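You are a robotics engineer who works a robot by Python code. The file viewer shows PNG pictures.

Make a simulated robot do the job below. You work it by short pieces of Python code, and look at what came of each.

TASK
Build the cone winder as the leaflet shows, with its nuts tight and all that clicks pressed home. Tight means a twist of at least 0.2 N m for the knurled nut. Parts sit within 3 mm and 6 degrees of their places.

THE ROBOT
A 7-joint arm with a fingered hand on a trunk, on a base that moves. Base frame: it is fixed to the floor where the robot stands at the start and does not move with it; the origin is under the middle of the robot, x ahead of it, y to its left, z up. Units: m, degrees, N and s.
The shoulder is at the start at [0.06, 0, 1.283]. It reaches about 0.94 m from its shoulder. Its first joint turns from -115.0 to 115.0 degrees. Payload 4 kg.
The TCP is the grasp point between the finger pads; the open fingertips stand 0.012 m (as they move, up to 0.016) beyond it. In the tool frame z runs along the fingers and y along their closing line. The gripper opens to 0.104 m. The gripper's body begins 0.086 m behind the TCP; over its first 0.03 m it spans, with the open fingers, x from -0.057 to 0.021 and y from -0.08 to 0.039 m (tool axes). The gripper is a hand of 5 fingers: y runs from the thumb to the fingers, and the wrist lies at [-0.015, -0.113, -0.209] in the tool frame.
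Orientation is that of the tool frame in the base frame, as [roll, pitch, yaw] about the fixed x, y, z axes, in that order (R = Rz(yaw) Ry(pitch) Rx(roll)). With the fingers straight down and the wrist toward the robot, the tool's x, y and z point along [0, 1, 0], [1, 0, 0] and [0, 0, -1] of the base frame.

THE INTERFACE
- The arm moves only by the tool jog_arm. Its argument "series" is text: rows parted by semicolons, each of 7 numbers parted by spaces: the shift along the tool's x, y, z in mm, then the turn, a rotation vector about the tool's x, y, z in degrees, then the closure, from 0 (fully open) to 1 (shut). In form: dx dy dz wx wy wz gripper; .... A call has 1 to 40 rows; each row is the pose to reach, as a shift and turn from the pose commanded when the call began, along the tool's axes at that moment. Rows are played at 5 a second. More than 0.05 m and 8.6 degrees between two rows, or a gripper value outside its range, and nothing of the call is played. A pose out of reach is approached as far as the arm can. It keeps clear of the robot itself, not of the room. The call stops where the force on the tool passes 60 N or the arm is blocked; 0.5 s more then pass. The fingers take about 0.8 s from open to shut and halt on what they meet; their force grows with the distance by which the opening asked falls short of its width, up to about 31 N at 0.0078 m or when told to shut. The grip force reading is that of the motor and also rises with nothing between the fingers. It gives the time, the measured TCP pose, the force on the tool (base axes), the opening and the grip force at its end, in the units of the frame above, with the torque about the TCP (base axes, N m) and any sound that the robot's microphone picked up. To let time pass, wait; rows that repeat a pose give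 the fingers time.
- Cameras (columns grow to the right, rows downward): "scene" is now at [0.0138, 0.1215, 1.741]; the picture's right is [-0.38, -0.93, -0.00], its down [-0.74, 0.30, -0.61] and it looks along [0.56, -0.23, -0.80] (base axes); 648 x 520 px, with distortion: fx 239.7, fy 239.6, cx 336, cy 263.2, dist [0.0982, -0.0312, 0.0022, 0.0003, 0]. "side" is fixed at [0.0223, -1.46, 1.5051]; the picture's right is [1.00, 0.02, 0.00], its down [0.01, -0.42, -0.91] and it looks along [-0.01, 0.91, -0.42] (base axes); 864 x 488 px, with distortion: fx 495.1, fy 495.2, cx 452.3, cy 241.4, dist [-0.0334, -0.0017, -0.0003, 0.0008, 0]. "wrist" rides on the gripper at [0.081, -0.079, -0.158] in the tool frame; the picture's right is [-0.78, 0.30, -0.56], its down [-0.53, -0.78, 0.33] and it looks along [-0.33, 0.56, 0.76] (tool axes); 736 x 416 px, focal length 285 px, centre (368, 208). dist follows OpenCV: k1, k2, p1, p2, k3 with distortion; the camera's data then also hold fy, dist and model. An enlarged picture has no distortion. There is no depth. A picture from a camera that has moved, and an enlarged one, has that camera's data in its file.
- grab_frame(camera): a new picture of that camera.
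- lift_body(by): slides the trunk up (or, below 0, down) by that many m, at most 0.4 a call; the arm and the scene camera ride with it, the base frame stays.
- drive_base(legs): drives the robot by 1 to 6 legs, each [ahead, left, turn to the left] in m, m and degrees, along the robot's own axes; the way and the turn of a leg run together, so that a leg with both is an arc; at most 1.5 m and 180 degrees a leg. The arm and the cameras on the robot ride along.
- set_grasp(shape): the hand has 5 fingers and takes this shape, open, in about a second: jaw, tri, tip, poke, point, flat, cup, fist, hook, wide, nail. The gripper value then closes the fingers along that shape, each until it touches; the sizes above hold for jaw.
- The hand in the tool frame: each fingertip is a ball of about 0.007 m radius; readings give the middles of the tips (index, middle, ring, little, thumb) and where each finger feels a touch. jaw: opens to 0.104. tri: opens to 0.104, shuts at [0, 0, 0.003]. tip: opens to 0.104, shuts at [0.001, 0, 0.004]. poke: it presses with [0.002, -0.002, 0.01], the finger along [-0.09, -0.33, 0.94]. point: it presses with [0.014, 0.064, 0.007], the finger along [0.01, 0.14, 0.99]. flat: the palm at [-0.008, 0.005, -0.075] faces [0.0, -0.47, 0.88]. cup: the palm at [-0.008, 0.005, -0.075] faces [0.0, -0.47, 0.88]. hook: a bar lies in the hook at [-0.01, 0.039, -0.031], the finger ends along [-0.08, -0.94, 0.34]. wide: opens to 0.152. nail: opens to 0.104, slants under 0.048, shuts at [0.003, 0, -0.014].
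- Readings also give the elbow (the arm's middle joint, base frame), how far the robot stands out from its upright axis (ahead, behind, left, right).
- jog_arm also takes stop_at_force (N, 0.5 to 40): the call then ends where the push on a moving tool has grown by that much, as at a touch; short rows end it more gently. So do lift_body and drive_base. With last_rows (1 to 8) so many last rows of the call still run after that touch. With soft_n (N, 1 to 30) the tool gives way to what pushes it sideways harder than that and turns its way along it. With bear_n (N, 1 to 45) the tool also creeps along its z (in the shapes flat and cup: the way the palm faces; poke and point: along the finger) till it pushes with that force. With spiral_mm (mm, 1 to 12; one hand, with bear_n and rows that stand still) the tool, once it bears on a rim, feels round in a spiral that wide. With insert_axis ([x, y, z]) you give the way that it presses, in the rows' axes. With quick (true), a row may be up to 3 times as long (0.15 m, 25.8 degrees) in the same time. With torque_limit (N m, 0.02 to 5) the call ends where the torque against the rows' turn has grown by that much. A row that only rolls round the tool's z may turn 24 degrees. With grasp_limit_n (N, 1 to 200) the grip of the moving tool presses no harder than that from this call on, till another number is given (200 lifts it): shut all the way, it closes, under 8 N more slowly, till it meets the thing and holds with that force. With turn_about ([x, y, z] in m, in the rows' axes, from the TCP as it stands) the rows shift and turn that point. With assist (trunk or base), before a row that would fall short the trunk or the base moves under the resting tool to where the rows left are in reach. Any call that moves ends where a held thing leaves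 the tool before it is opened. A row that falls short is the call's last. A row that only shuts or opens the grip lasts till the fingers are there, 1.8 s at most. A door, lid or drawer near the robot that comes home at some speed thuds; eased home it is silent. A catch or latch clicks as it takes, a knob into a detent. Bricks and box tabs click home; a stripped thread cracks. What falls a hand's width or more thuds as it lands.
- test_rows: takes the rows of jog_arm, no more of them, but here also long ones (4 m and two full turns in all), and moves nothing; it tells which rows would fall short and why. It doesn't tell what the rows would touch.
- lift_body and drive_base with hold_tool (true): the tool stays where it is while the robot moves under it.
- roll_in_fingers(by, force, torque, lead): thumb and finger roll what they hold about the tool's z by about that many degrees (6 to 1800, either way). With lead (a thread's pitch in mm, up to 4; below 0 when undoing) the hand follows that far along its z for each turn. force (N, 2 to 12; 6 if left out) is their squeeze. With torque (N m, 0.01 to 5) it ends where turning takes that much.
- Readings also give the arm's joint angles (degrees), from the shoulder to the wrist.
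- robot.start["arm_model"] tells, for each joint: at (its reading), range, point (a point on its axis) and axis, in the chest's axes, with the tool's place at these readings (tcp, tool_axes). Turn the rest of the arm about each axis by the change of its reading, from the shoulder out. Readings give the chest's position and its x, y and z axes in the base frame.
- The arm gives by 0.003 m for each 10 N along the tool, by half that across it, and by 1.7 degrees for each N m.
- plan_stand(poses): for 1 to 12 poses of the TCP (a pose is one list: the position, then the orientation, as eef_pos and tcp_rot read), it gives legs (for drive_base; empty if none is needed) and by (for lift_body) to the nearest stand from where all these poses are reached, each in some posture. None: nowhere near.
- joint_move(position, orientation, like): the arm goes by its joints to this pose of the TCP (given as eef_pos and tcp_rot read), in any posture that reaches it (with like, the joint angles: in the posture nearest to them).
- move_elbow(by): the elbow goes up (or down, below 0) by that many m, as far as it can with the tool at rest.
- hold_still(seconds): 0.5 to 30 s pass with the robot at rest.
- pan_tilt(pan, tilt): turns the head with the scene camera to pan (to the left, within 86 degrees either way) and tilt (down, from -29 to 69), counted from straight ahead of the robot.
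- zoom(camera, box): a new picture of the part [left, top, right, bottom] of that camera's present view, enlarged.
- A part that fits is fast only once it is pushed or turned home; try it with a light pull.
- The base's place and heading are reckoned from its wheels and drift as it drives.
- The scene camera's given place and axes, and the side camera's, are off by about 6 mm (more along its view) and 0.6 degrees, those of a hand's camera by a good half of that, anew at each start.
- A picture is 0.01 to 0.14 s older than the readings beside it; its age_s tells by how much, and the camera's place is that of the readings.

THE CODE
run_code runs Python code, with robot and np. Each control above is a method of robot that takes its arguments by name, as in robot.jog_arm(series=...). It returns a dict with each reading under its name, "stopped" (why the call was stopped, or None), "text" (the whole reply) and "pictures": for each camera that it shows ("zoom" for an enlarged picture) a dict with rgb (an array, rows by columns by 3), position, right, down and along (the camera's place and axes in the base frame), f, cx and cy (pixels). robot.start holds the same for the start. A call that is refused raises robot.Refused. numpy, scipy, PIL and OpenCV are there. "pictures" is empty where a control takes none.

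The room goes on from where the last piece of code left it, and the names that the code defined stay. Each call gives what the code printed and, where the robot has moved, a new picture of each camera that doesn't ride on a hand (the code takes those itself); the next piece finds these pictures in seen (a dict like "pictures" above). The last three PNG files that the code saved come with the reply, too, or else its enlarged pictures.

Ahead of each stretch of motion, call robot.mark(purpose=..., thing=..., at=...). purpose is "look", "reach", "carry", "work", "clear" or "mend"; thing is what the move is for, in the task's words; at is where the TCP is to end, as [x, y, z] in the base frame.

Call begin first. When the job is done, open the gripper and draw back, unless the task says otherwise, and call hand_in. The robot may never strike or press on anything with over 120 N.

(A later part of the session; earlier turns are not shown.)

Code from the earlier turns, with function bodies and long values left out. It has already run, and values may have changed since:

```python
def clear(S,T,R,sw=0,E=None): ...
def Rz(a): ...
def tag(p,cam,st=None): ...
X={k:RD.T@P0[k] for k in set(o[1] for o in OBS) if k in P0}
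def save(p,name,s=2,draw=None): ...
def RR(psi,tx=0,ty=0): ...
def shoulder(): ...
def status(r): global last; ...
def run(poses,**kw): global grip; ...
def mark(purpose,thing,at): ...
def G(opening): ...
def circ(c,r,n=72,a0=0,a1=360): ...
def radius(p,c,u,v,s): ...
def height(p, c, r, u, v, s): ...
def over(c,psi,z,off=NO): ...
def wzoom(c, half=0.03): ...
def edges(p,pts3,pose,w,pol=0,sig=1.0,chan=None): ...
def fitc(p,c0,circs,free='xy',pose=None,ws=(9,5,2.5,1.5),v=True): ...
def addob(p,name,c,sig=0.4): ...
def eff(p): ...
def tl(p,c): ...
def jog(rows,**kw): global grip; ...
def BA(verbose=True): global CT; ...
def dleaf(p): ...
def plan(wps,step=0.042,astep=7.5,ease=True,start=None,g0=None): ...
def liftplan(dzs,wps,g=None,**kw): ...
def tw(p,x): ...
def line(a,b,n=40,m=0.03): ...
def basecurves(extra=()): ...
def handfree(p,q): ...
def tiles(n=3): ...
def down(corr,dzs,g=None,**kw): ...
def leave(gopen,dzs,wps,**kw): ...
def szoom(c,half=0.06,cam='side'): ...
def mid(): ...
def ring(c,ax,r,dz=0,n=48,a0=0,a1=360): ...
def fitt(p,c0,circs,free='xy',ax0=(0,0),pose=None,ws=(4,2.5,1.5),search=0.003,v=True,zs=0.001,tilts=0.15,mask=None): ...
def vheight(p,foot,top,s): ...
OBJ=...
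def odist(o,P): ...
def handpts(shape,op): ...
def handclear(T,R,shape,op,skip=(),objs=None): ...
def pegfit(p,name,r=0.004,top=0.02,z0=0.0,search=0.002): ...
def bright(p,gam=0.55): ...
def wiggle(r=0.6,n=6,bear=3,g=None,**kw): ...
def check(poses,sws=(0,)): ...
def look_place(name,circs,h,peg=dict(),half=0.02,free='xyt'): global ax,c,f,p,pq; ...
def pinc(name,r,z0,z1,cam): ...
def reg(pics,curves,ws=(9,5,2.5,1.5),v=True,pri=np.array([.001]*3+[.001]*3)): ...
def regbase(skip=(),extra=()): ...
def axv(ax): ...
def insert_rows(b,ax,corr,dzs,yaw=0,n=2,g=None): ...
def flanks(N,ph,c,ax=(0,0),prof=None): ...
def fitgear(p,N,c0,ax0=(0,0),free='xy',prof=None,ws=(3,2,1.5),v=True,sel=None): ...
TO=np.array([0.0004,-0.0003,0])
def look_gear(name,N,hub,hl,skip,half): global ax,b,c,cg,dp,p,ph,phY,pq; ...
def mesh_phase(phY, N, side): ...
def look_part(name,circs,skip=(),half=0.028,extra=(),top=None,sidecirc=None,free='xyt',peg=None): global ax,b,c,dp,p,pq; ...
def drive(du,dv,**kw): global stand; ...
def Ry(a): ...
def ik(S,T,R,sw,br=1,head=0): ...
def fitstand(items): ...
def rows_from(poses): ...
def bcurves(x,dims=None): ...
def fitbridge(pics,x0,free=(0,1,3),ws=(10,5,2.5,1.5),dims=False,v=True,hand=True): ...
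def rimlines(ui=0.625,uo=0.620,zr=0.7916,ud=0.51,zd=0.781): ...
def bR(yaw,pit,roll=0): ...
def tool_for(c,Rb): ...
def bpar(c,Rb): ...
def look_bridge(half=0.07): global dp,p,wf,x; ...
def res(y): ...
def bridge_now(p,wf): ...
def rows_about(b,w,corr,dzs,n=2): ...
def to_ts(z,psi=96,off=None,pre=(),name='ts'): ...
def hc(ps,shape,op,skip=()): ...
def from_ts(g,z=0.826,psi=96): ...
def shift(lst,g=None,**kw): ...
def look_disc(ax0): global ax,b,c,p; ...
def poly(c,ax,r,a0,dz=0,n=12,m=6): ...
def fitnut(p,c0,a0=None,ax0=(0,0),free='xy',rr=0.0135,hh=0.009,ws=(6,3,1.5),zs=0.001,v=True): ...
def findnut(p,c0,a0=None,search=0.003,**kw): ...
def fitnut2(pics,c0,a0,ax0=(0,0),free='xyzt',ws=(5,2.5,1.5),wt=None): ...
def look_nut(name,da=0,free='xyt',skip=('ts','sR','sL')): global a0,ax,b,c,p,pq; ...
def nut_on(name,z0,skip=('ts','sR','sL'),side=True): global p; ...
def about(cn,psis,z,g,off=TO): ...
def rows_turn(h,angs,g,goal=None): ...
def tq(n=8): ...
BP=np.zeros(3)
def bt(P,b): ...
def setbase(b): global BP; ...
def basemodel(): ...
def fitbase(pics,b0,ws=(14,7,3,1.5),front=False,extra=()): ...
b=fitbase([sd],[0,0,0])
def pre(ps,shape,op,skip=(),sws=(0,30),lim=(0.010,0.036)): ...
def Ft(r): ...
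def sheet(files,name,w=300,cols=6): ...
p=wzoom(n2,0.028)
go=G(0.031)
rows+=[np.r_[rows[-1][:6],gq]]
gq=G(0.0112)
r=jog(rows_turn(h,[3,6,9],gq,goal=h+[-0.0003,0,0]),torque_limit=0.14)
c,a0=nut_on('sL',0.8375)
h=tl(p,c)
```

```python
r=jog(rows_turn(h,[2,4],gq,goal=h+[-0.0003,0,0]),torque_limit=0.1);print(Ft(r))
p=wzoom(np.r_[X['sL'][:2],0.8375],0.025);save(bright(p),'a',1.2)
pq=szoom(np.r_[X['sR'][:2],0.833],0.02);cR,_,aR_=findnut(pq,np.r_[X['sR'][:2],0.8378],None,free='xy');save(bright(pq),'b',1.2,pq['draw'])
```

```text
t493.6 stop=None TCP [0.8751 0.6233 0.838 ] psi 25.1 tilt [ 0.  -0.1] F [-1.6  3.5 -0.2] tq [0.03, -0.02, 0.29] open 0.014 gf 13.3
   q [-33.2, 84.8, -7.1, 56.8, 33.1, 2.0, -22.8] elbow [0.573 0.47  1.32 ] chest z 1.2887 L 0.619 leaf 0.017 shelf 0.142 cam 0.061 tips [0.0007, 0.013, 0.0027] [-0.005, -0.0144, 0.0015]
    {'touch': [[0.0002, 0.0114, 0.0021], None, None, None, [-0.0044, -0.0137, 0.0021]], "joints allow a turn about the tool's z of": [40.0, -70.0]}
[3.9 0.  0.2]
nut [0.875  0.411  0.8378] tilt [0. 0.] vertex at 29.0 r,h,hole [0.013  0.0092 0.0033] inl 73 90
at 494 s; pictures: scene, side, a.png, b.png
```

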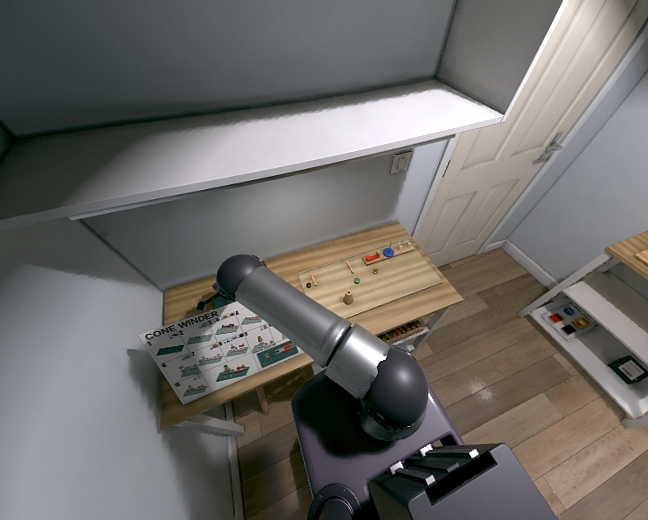

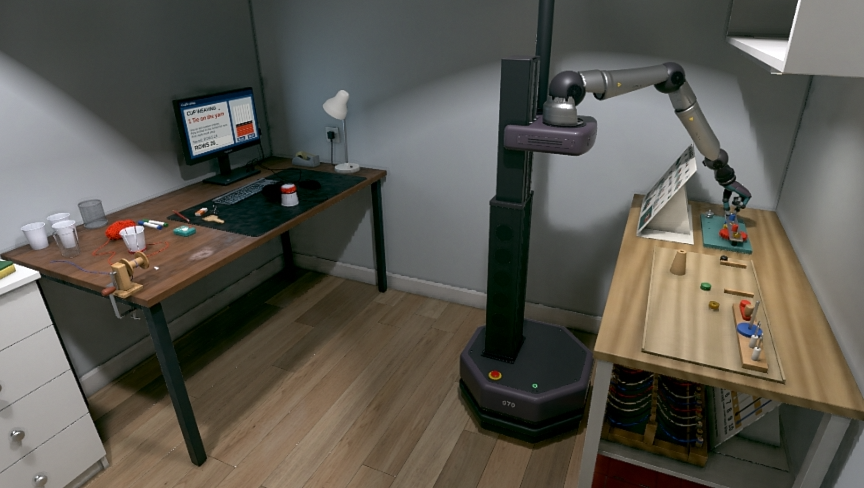

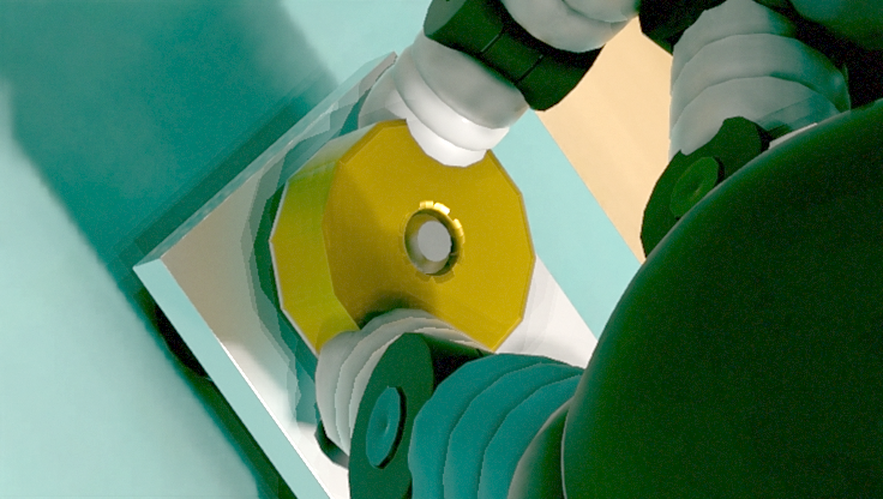

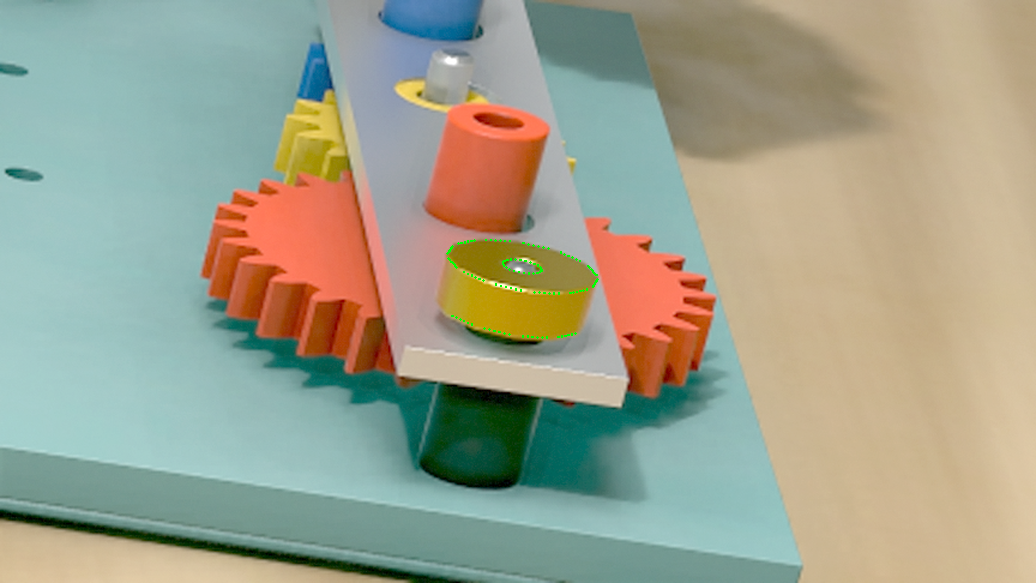

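```python
S0=shoulder();print(S0)
for dv,dz in ((0,0),(0,-0.05),(0.08,0),(0.08,-0.04),(0.14,0),(0.14,-0.04)):
    S=S0+[0,dv,dz];print('dv',dv,'dz',dz)
    for ps_ in (80,85,90,100,110,115,120):
        t=np.array(over(X['ts'],ps_,0.823,TO)[:3]);a=np.array([clear(S,t,RR(ps_),sw) for sw in (0,30)]);print('   ',ps_,'L %.3f leaf %.3f shelf %.3f cam %.3f'%(a[0,0],np.nanmin(a[:,1]),np.nanmin(a[:,2]),a[0,3]) if np.isfinite(a[0,1]) else a[0,0])
for ps_ in (80,85,90,100,110,115,120):
    t=np.array(over(X['ts'],ps_,0.823,TO)[:3]);print(ps_,handclear(t,RR(ps_),'tip',0.034,skip=('ts','discs')))
```

```text
[0.2834 0.2817 1.2886]
dv 0 dz 0
    80 L 0.638 leaf 0.026 shelf 0.133 cam 0.024
    85 L 0.646 leaf 0.031 shelf 0.139 cam 0.029
    90 L 0.655 leaf 0.035 shelf 0.146 cam 0.036
    100 L 0.672 leaf 0.039 shelf 0.166 cam 0.050
    110 L 0.691 leaf 0.034 shelf 0.198 cam 0.066
    115 0.6999836403783564
    120 0.7091006188935773
dv 0 dz -0.05
    80 L 0.620 leaf 0.025 shelf 0.137 cam 0.024
    85 L 0.628 leaf 0.030 shelf 0.142 cam 0.029
    90 L 0.637 leaf 0.034 shelf 0.147 cam 0.036
    100 L 0.655 leaf 0.040 shelf 0.162 cam 0.050
    110 L 0.674 leaf 0.040 shelf 0.184 cam 0.066
    115 L 0.683 leaf 0.036 shelf 0.198 cam 0.075
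    120 L 0.693 leaf 0.028 shelf 0.218 cam 0.084
dv 0.08 dz 0
    80 L 0.609 leaf 0.031 shelf 0.111 cam 0.024
    85 L 0.618 leaf 0.037 shelf 0.115 cam 0.029
    90 L 0.626 leaf 0.043 shelf 0.120 cam 0.036
    100 L 0.644 leaf 0.051 shelf 0.130 cam 0.050
    110 L 0.663 leaf 0.054 shelf 0.146 cam 0.066
    115 L 0.672 leaf 0.054 shelf 0.156 cam 0.075
    120 L 0.680 leaf 0.051 shelf 0.169 cam 0.084
dv 0.08 dz -0.04
    80 L 0.593 leaf 0.030 shelf 0.116 cam 0.024
    85 L 0.602 leaf 0.036 shelf 0.120 cam 0.029
    90 L 0.611 leaf 0.042 shelf 0.124 cam 0.036
    100 L 0.630 leaf 0.050 shelf 0.133 cam 0.050
    110 L 0.648 leaf 0.055 shelf 0.145 cam 0.066
    115 L 0.657 leaf 0.055 shelf 0.153 cam 0.075
    120 L 0.666 leaf 0.054 shelf 0.163 cam 0.084
dv 0.14 dz 0
    80 L 0.594 leaf 0.033 shelf 0.100 cam 0.024
    85 L 0.602 leaf 0.039 shelf 0.102 cam 0.029
    90 L 0.611 leaf 0.045 shelf 0.105 cam 0.036
    100 L 0.629 leaf 0.054 shelf 0.114 cam 0.050
    110 L 0.647 leaf 0.060 shelf 0.126 cam 0.066
    115 L 0.656 leaf 0.061 shelf 0.133 cam 0.075
    120 L 0.664 leaf 0.061 shelf 0.142 cam 0.084
dv 0.14 dz -0.04
    80 L 0.577 leaf 0.032 shelf 0.107 cam 0.024
    85 L 0.586 leaf 0.038 shelf 0.109 cam 0.029
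    90 L 0.596 leaf 0.044 shelf 0.111 cam 0.036
    100 L 0.614 leaf 0.053 shelf 0.118 cam 0.050
    110 L 0.632 leaf 0.059 shelf 0.128 cam 0.066
    115 L 0.641 leaf 0.061 shelf 0.134 cam 0.075
    120 L 0.650 leaf 0.062 shelf 0.141 cam 0.084
80 [(np.float64(34.1), 'bridge', 'little'), (np.float64(38.8), 'sL', 'little'), (np.float64(61.8), 'gB', 'thumb')]
85 [(np.float64(35.5), 'bridge', 'little'), (np.float64(40.7), 'sL', 'little'), (np.float64(59.8), 'gB', 'thumb')]
90 [(np.float64(37.1), 'bridge', 'little'), (np.float64(43.0), 'sL', 'little'), (np.float64(57.9), 'gB', 'thumb')]
100 [(np.float64(33.2), 'bridge', 'thumb'), (np.float64(48.4), 'sL', 'little'), (np.float64(54.6), 'gB', 'thumb')]
110 [(np.float64(28.6), 'bridge', 'thumb'), (np.float64(45.7), 'sL', 'thumb'), (np.float64(52.0), 'gB', 'thumb')]
115 [(np.float64(26.3), 'bridge', 'thumb'), (np.float64(43.4), 'sL', 'thumb'), (np.float64(51.0), 'gB', 'thumb')]
120 [(np.float64(24.2), 'bridge', 'thumb'), (np.float64(41.4), 'sL', 'thumb'), (np.float64(50.4), 'gB', 'thumb')]
at 494 s; pictures: none, as the robot has not moved
```

```python
OBJ['nutL']=('cyl',X['sL'][0],X['sL'][1],0.013,0.8378)
go=G(0.034);n3=X['nut3']
print(handclear(np.array(over(n3,51.7,0.801,TO)[:3]),RR(51.7),'tip',0.034,skip=('nut3',)))
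sl=X['sL']
ps=leave(go,[0.005],[(sl[0]+0.001,sl[1],0.856,33,go),(0.884,0.585,0.868,43,go),(0.882,0.36,0.870,48,go),(0.825,0.10,0.882,51,go),over(n3,51.7,0.886,TO)+(go,)])
pre(ps[2:],'tip',0.034,skip=('sL','nutL','bridge'))
mark('reach','third knurled nut',over(n3,51.7,0.801,TO));r=run(ps,grasp_limit_n=8)
```

```text
[(np.float64(16.1), 'crankh', 'ring'), (np.float64(21.1), 'rack', 'index'), (np.float64(27.0), 'crankk', 'little')]
rows 19 Lmax 0.639 leaf 0.029 shelf 0.074 cam 0.049 hand (np.float64(14.1), 'hubB', 'thumb')
t499.9 stop=None TCP [ 0.7849 -0.0345  0.8852] psi 51.5 tilt [-0.   0.6] F [-0.5 -0.3  0.3] tq [0.0, 0.0, 0.0] open 0.0364 gf 0.1
   q [59.6, 88.9, 39.7, 50.1, -5.3, 53.6, -101.8] elbow [ 0.463 -0.023  1.295] chest z 1.2904 L 0.636 leaf 0.443 shelf 0.211 cam 0.449 tips [0.0006, 0.0238, 0.0038] [-0.0009, -0.0253, 0.003]
    {"joints allow a turn about the tool's z of": [220.0, -40.0]}
at 500 s; pictures: scene, side
```

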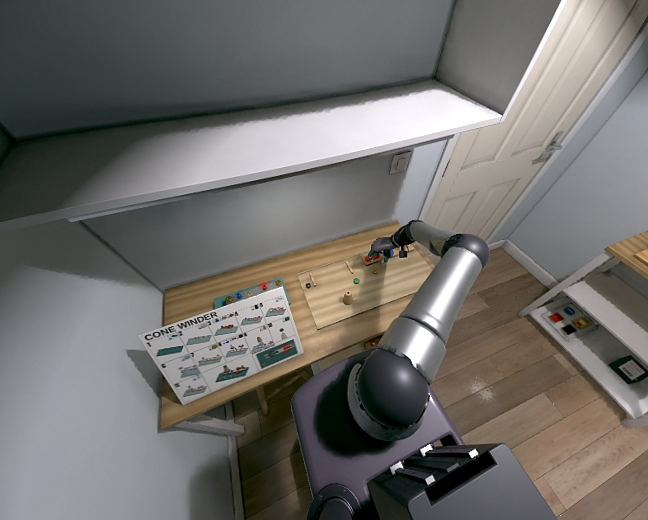

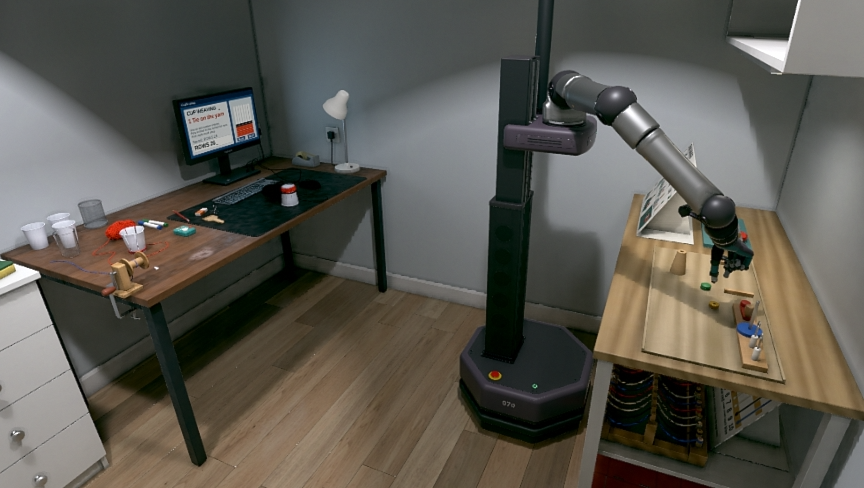

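```python
wf=robot.grab_frame(camera='wrist')['pictures']['wrist'];tag(wf,'wrist');save(bright(wf),'c',1.5)
r=robot.lift_body(by=-0.069);status(r)
p=wzoom(n3,0.028);c,ax,a0=findnut(p,n3,6.7,free='xyz',search=0.005);print(tl(p,c));save(bright(p),'a',1.2,p['draw'])
```

```text
t501.3 stop=None TCP [ 0.7846 -0.0342  0.817 ] psi 51.4 tilt [-0.   0.5] F [-0.1 -0.3 -0.1] tq [-0.04, -0.01, 0.03] open 0.0364 gf 0.1
   q [59.2, 87.9, 38.6, 50.5, -3.7, 53.6, -102.2] elbow [ 0.465 -0.02   1.231] chest z 1.2179 L 0.634 leaf 0.449 shelf 0.263 cam 0.446 tips [0.0006, 0.0238, 0.0038] [-0.0009, -0.0253, 0.003]
nut [ 0.7869 -0.0359  0.8   ] tilt [0. 0.] vertex at 7.0 r,h,hole [0.013  0.0092 0.0033] inl 82 111
[-0.0006  0.001   0.0153]
at 501 s; pictures: scene, side, c.png, a.png
```

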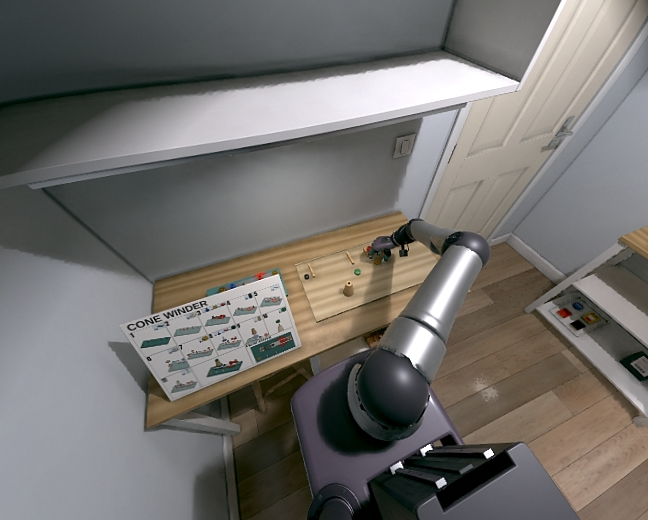

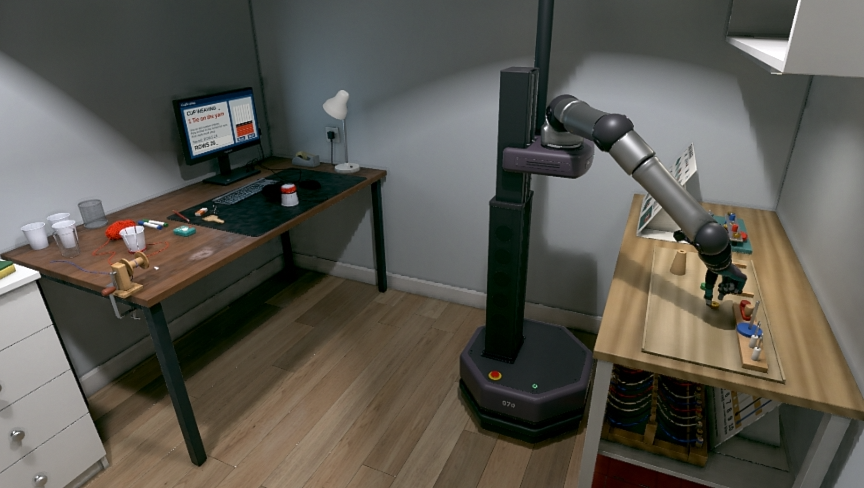

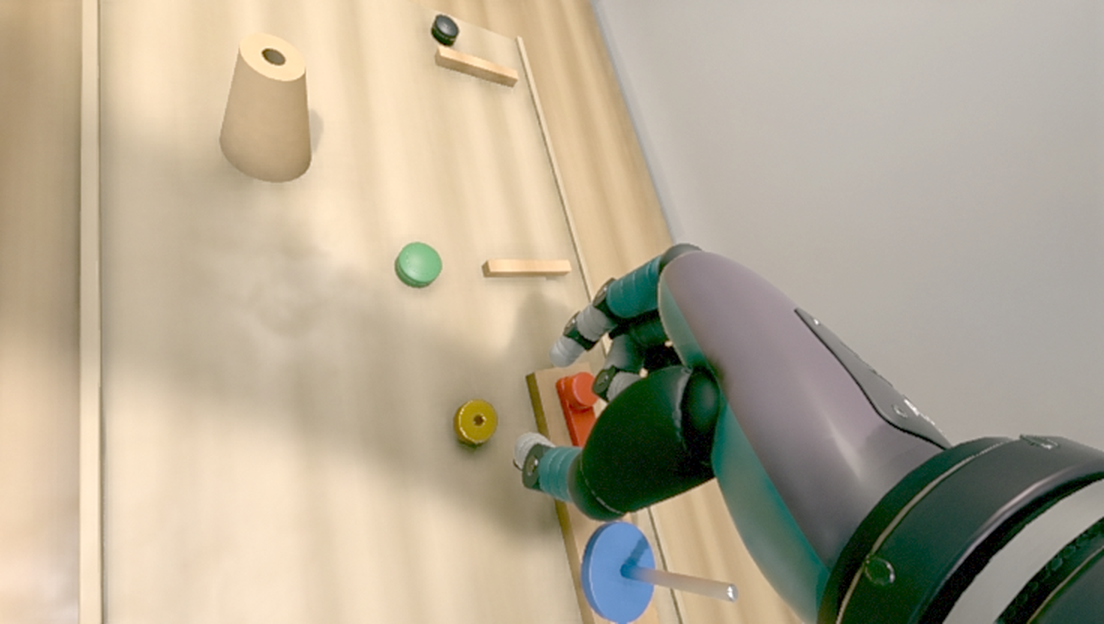

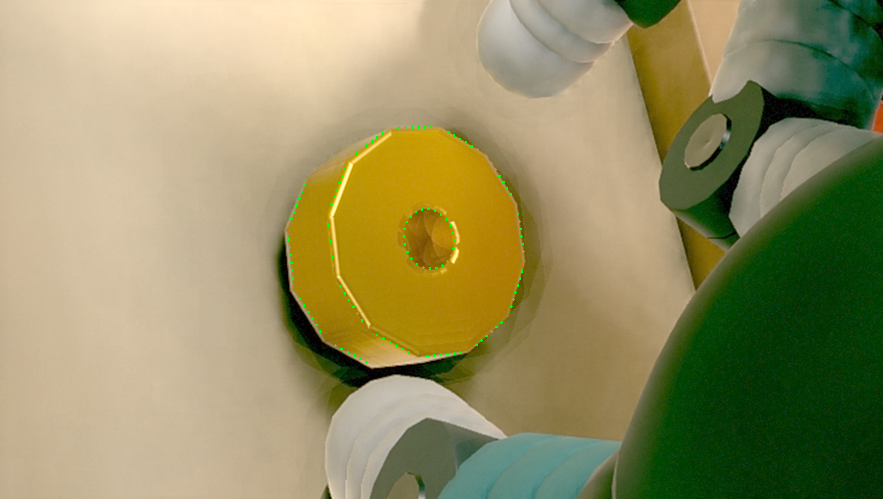

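```python
h=tl(p,c);dx,dy=(h[:2]-[0.0002,-0.0004])*1e3
r=jog([[dx,dy,7,0,0,-0.4,go],[dx,dy,12.5,0,0,-0.4,go],[dx,dy,15.2,0,0,-0.4,go],[dx,dy,15.2,0,0,-0.4,1]],grasp_limit_n=8)
p=wzoom(n3,0.028);c,ax,a0=findnut(p,c,7,free='xyzt',search=0.003);held=tl(p,c);print(held);save(bright(p),'a',1.2,p['draw'])
t=over(X['ts'],100,0.8415,held)
ps=liftplan([0.004,0.014],[(0.80,0.02,0.855,53,1),(0.845,0.20,0.874,60,1),(0.868,0.36,0.878,69,1),(0.858,0.54,0.870,92,1),(0.835,t[1]-0.018,0.858,101,1),(t[0]+0.004,t[1],0.847,100,1),(*t,1)])
pre(ps[2:],'tip',0.024,skip=('ts','nut3'))
```

```text
t503.5 stop=None TCP [ 0.7871 -0.0335  0.8008] psi 51.8 tilt [-0.2  0.1] F [ 1.1 -0.5 -0.2] tq [0.0, 0.01, 0.01] open 0.0229 gf 7.5
   q [58.7, 90.1, 38.6, 48.6, -3.8, 53.6, -103.6] elbow [ 0.468 -0.02   1.218] chest z 1.218 L 0.640 leaf 0.450 shelf 0.273 cam 0.446 tips [-0.0003, 0.0163, 0.0031] [0.0001, -0.0196, 0.003]
    {'touch': [[0.001, 0.0108, 0.0038], None, None, None, [-0.0012, -0.0145, 0.0031]], "joints allow a turn about the tool's z of": [220.0, -30.0]}
nut [ 0.7859 -0.0367  0.8016] tilt [1.  0.8] vertex at 10.6 r,h,hole [0.013  0.0092 0.0033] inl 89 112
[-0.0002 -0.0021 -0.0007]
rows 20 Lmax 0.660 leaf 0.051 shelf 0.094 cam 0.040 hand (np.float64(16.2), 'hubB', 'thumb')
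at 503 s; pictures: scene, side, a.png
```

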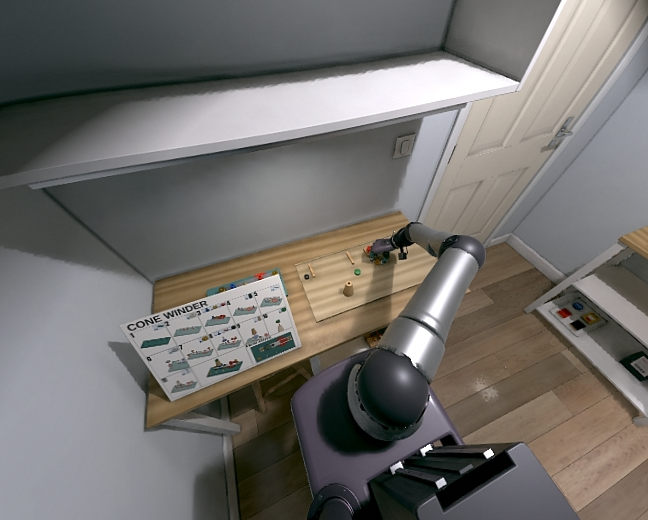

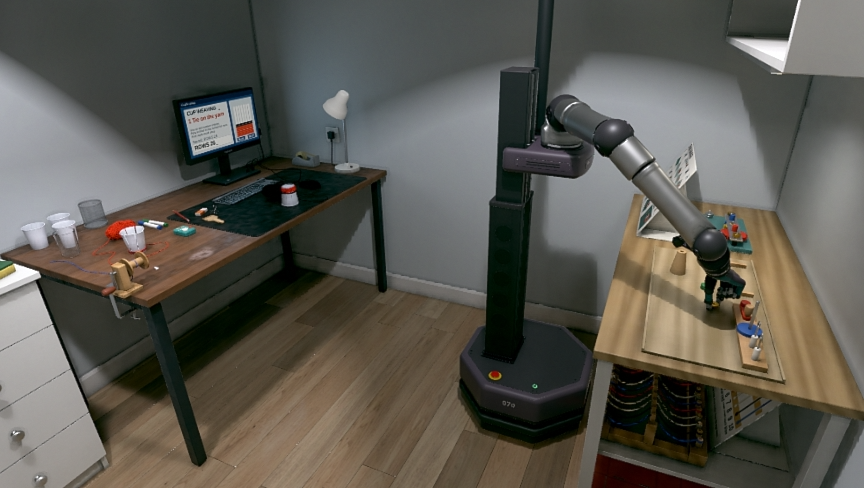

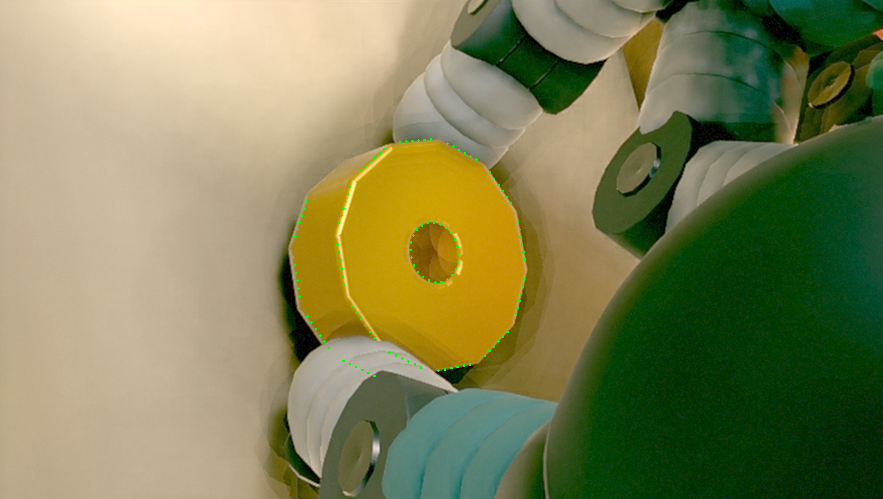

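```python
del OBJ['nut3']
mark('carry','third knurled nut',over(X['ts'],100,0.827,held));r=run(ps)
sd=szoom(np.array([0.85,0.5,0.81]),0.08,'side');b_=fitbase([sd],BP);print(BP*[1e3,1e3,57.3])
look_nut('ts',da=48.2)
```

```text
t509.3 stop=None TCP [0.8064 0.6623 0.84  ] psi 100.1 tilt [0.  0.1] F [-0.5 -0.2 -0.4] tq [0.01, 0.01, 0.02] open 0.0197 gf 8.3
   q [-9.6, 88.0, 43.2, 47.1, -8.7, 45.0, -82.7] elbow [0.628 0.338 1.23 ] chest z 1.2174 L 0.642 leaf 0.049 shelf 0.163 cam 0.040 tips [0.0011, 0.016, 0.0044] [0.0002, -0.0193, 0.0026]
    {'touch': [[0.0004, 0.0113, 0.0041], None, None, None, [-0.0012, -0.0144, 0.0028]], "joints allow a turn about the tool's z of": [170.0, -20.0]}
base shift mm [ 0.95 -0.53] turn 0.28 inl 176 178
[ 0.9381 -0.5983  0.2089]
reg dp [ 0.25  0.82 -0.77] [-0.011  0.005 -0.004] n 35 inl 35 med 0.03
nut [0.8079 0.6585 0.8403] tilt [-2.2  1.3] vertex at 29.3 r,h,hole [0.013  0.0092 0.0033] inl 86 112
held [ 0.0004 -0.0019 -0.0007]
bottom err mm [-0.5406 -2.7442  3.4264]
at 509 s; pictures: scene, side, a.png, b.png
```

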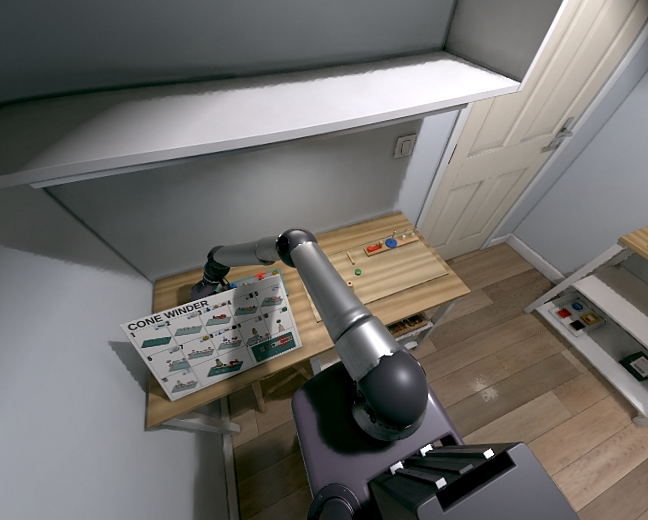

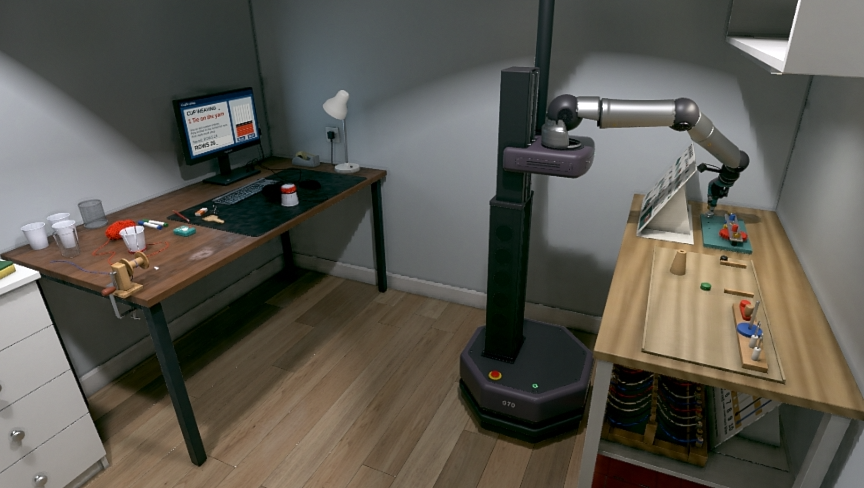

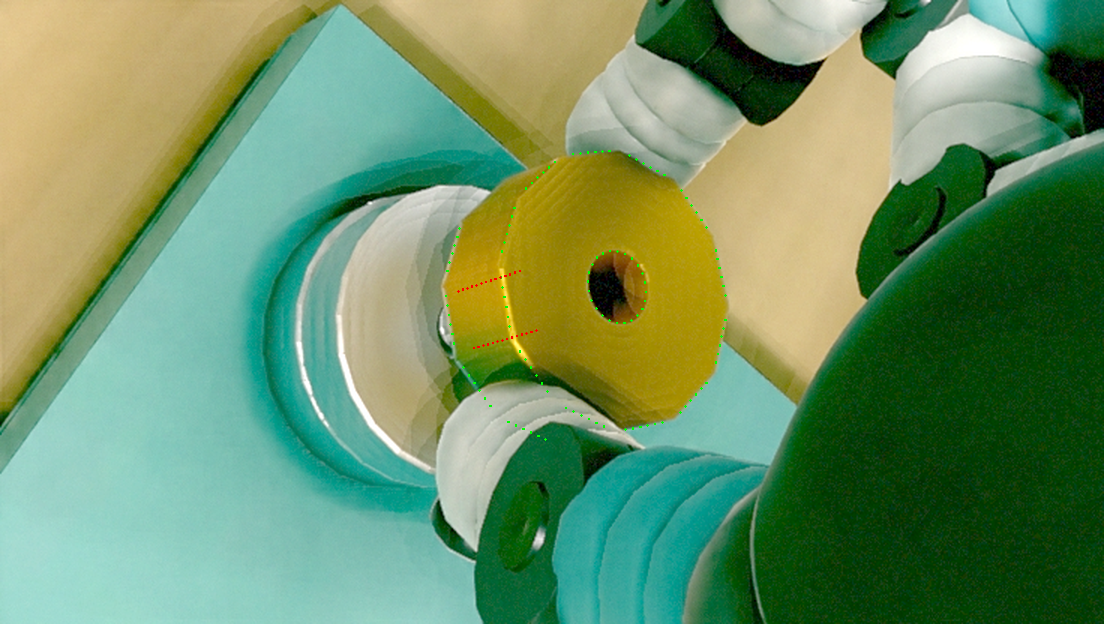

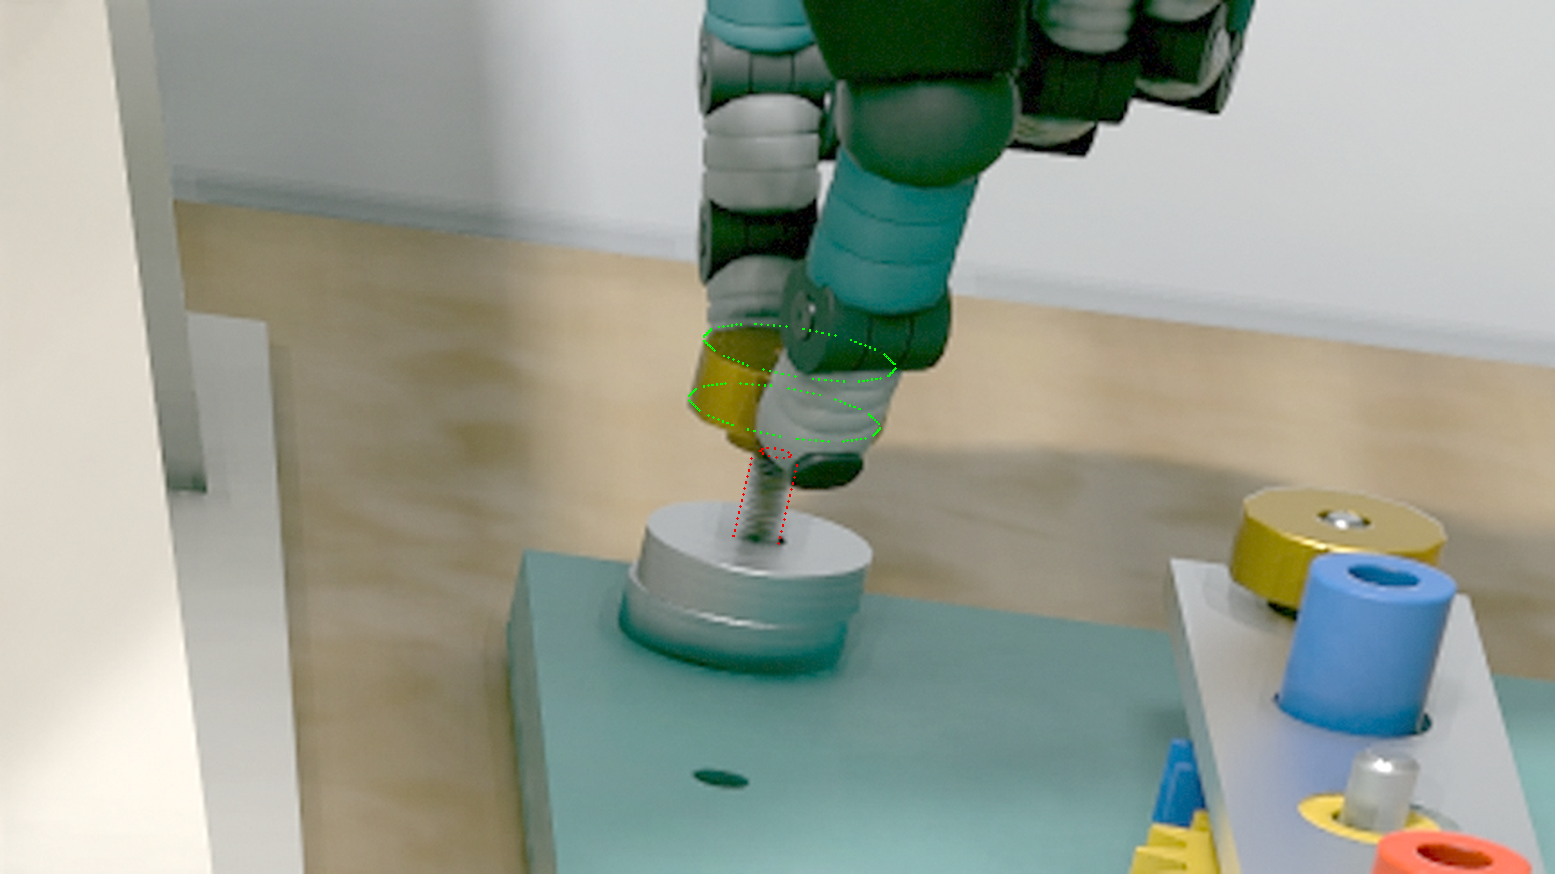

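```python
setbase(b_);look_nut('ts');held=tl(p,c);e=(b-X['tsT'])*1e3
r=shift([(-e[0]*0.7,-e[1]*0.7,0.8),(-e[0],-e[1],1.9)])
look_nut('ts')
```

```text
reg dp [ 0.21  0.79 -0.71] [-0.01   0.004 -0.004] n 35 inl 35 med 0.08
nut [0.8079 0.6585 0.8402] tilt [-1.9  1.4] vertex at 29.0 r,h,hole [0.013  0.0092 0.0033] inl 81 109
held [ 0.0004 -0.0019 -0.0007]
bottom err mm [-0.4652 -2.6671  3.3608]
t510.2 stop=None TCP [0.8067 0.6642 0.839 ] psi 100.1 tilt [0.  0.2] F [-0.5 -0.1  0.3] tq [0.0, -0.01, 0.03] open 0.0197 gf 8.0
   q [-10.0, 88.4, 43.2, 46.4, -8.7, 45.2, -82.7] elbow [0.629 0.339 1.228] chest z 1.2174 L 0.644 leaf 0.048 shelf 0.165 cam 0.041 tips [0.0011, 0.016, 0.0044] [0.0002, -0.0193, 0.0026]
    {'touch': [[0.0007, 0.0115, 0.0041], None, None, None, [-0.0009, -0.0147, 0.0032]], "joints allow a turn about the tool's z of": [170.0, -20.0]}
reg dp [ 0.02  1.33 -0.61] [-0.01   0.001 -0.002] n 34 inl 34 med 0.23
nut [0.8081 0.6609 0.8392] tilt [-2.4  2. ] vertex at 29.9 r,h,hole [0.013  0.0092 0.0033] inl 76 106
held [ 0.0003 -0.0019 -0.0007]
bottom err mm [-0.3291 -0.4162  2.2965]
at 510 s; pictures: scene, side, a.png, b.png
```

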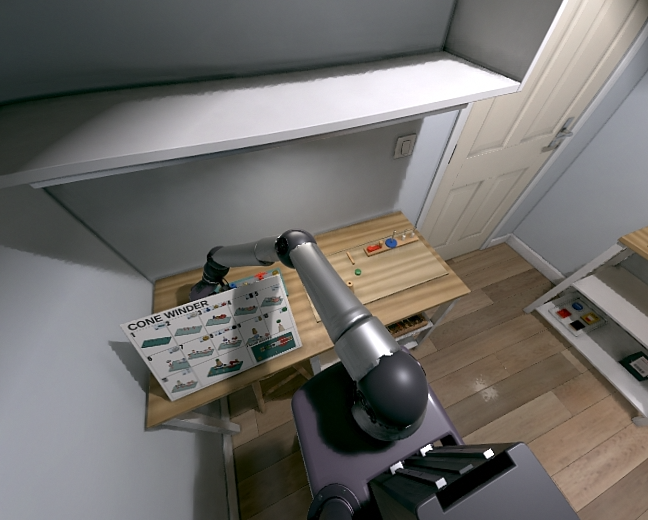

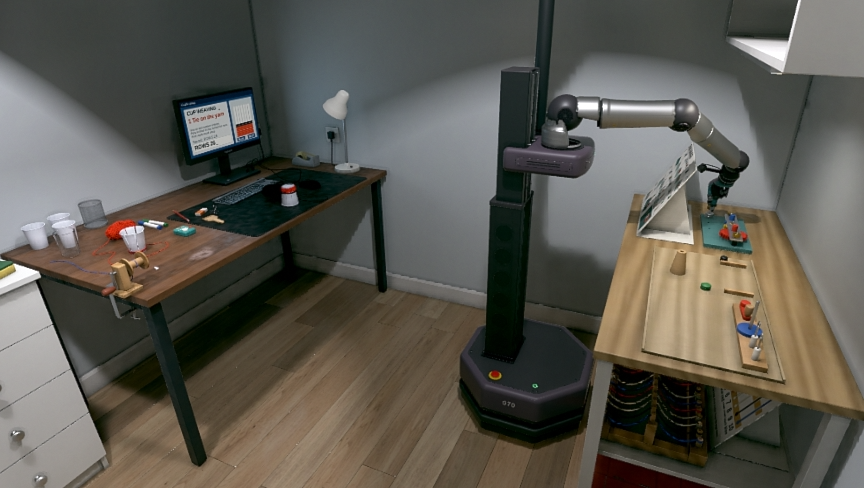

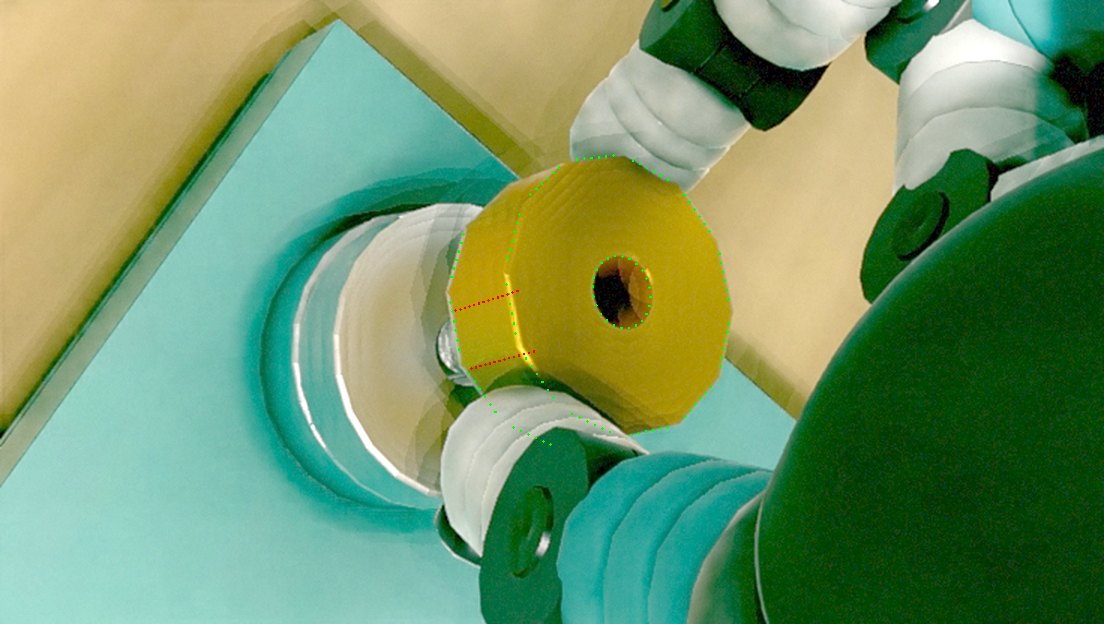

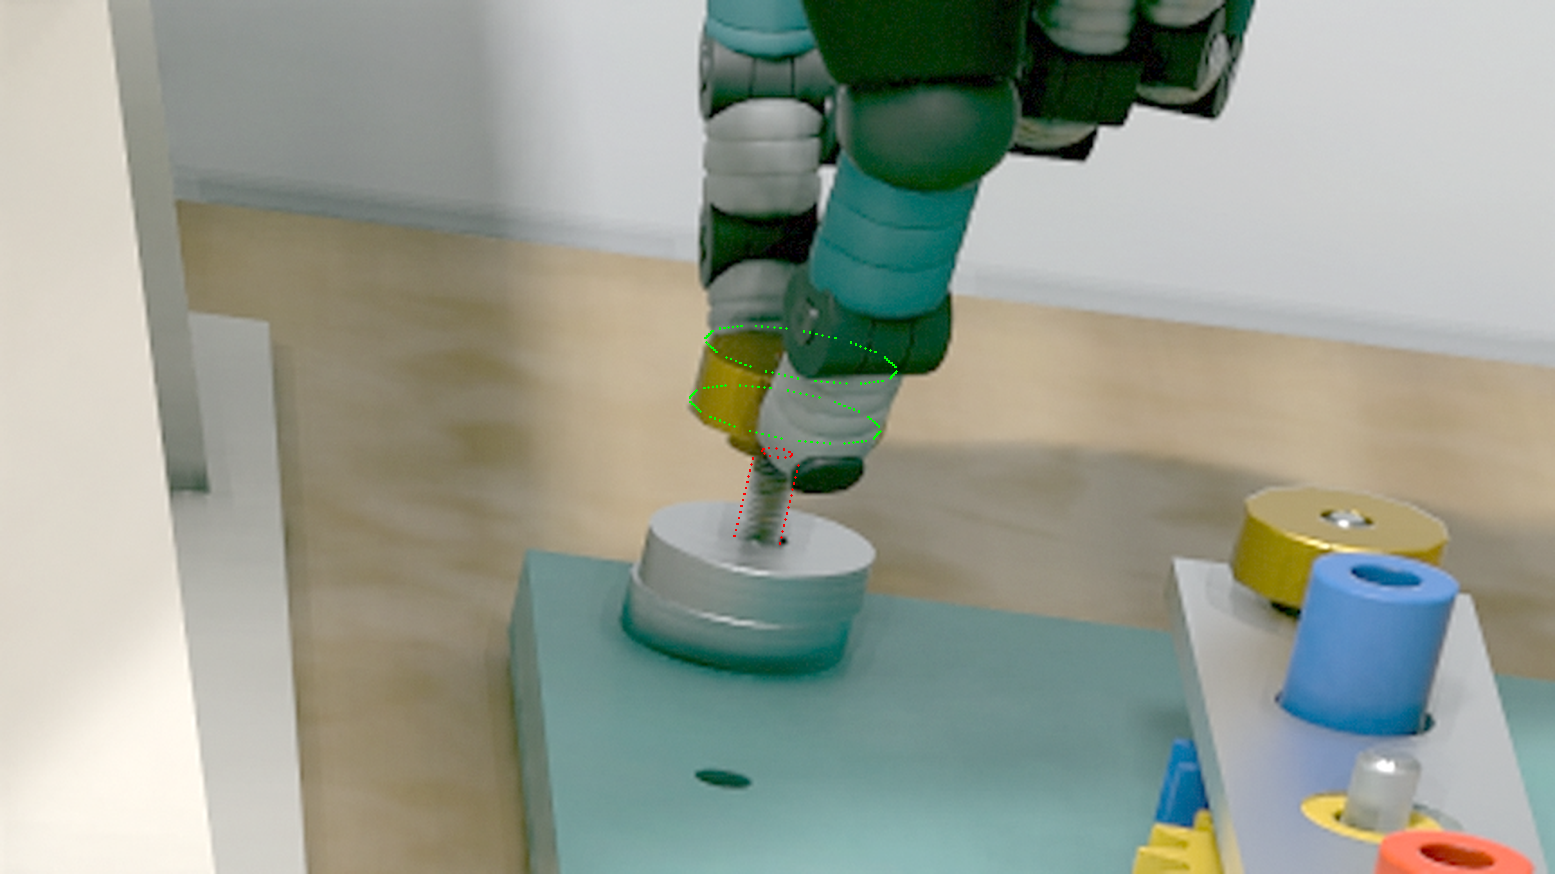

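```python
held=tl(p,c)
r=shift([(0.6,0.15,dz) for dz in (1,2.5,4,6,8,10,11.5,13,14)],stop_at_force=2.5)
look_nut('ts')
```

```text
t512.4 stop=stopped in row 8: the force on the tool changed by as much as was asked; the commanded pose now lies on the row's line, as far along as the tool got TCP [0.8065 0.6643 0.8284] psi 100.1 tilt [0.  0.1] F [ 1.5 -1.4  0.3] tq [0.02, 0.0, 0.02] open 0.0198 gf 8.1
   q [-10.3, 89.7, 43.2, 45.2, -8.7, 45.1, -83.3] elbow [0.625 0.342 1.221] chest z 1.2173 L 0.646 leaf 0.040 shelf 0.172 cam 0.046 tips [0.0008, 0.0147, 0.0041] [0.0002, -0.0193, 0.0026]
    {'touch': [[0.001, 0.0099, 0.0039], None, None, None, [-0.0002, -0.0146, 0.0028]], "joints allow a turn about the tool's z of": [160.0, -20.0], 'stopped in row 8': "the force on the tool changed by as much as was asked; the commanded pose now lies on the row's line, as far along as the tool got"}
reg dp [ 0.05  0.95 -0.21] [-0.007 -0.001 -0.002] n 33 inl 33 med 0.06
nut [0.8077 0.6597 0.8287] tilt [-1.1  0.5] vertex at 2.7 r,h,hole [0.013  0.0092 0.0033] inl 83 101
held [ 0.0011 -0.0025 -0.0007]
bottom err mm [-0.4008 -1.2812 -8.1695]
at 512 s; pictures: scene, side, a.png, b.png
```

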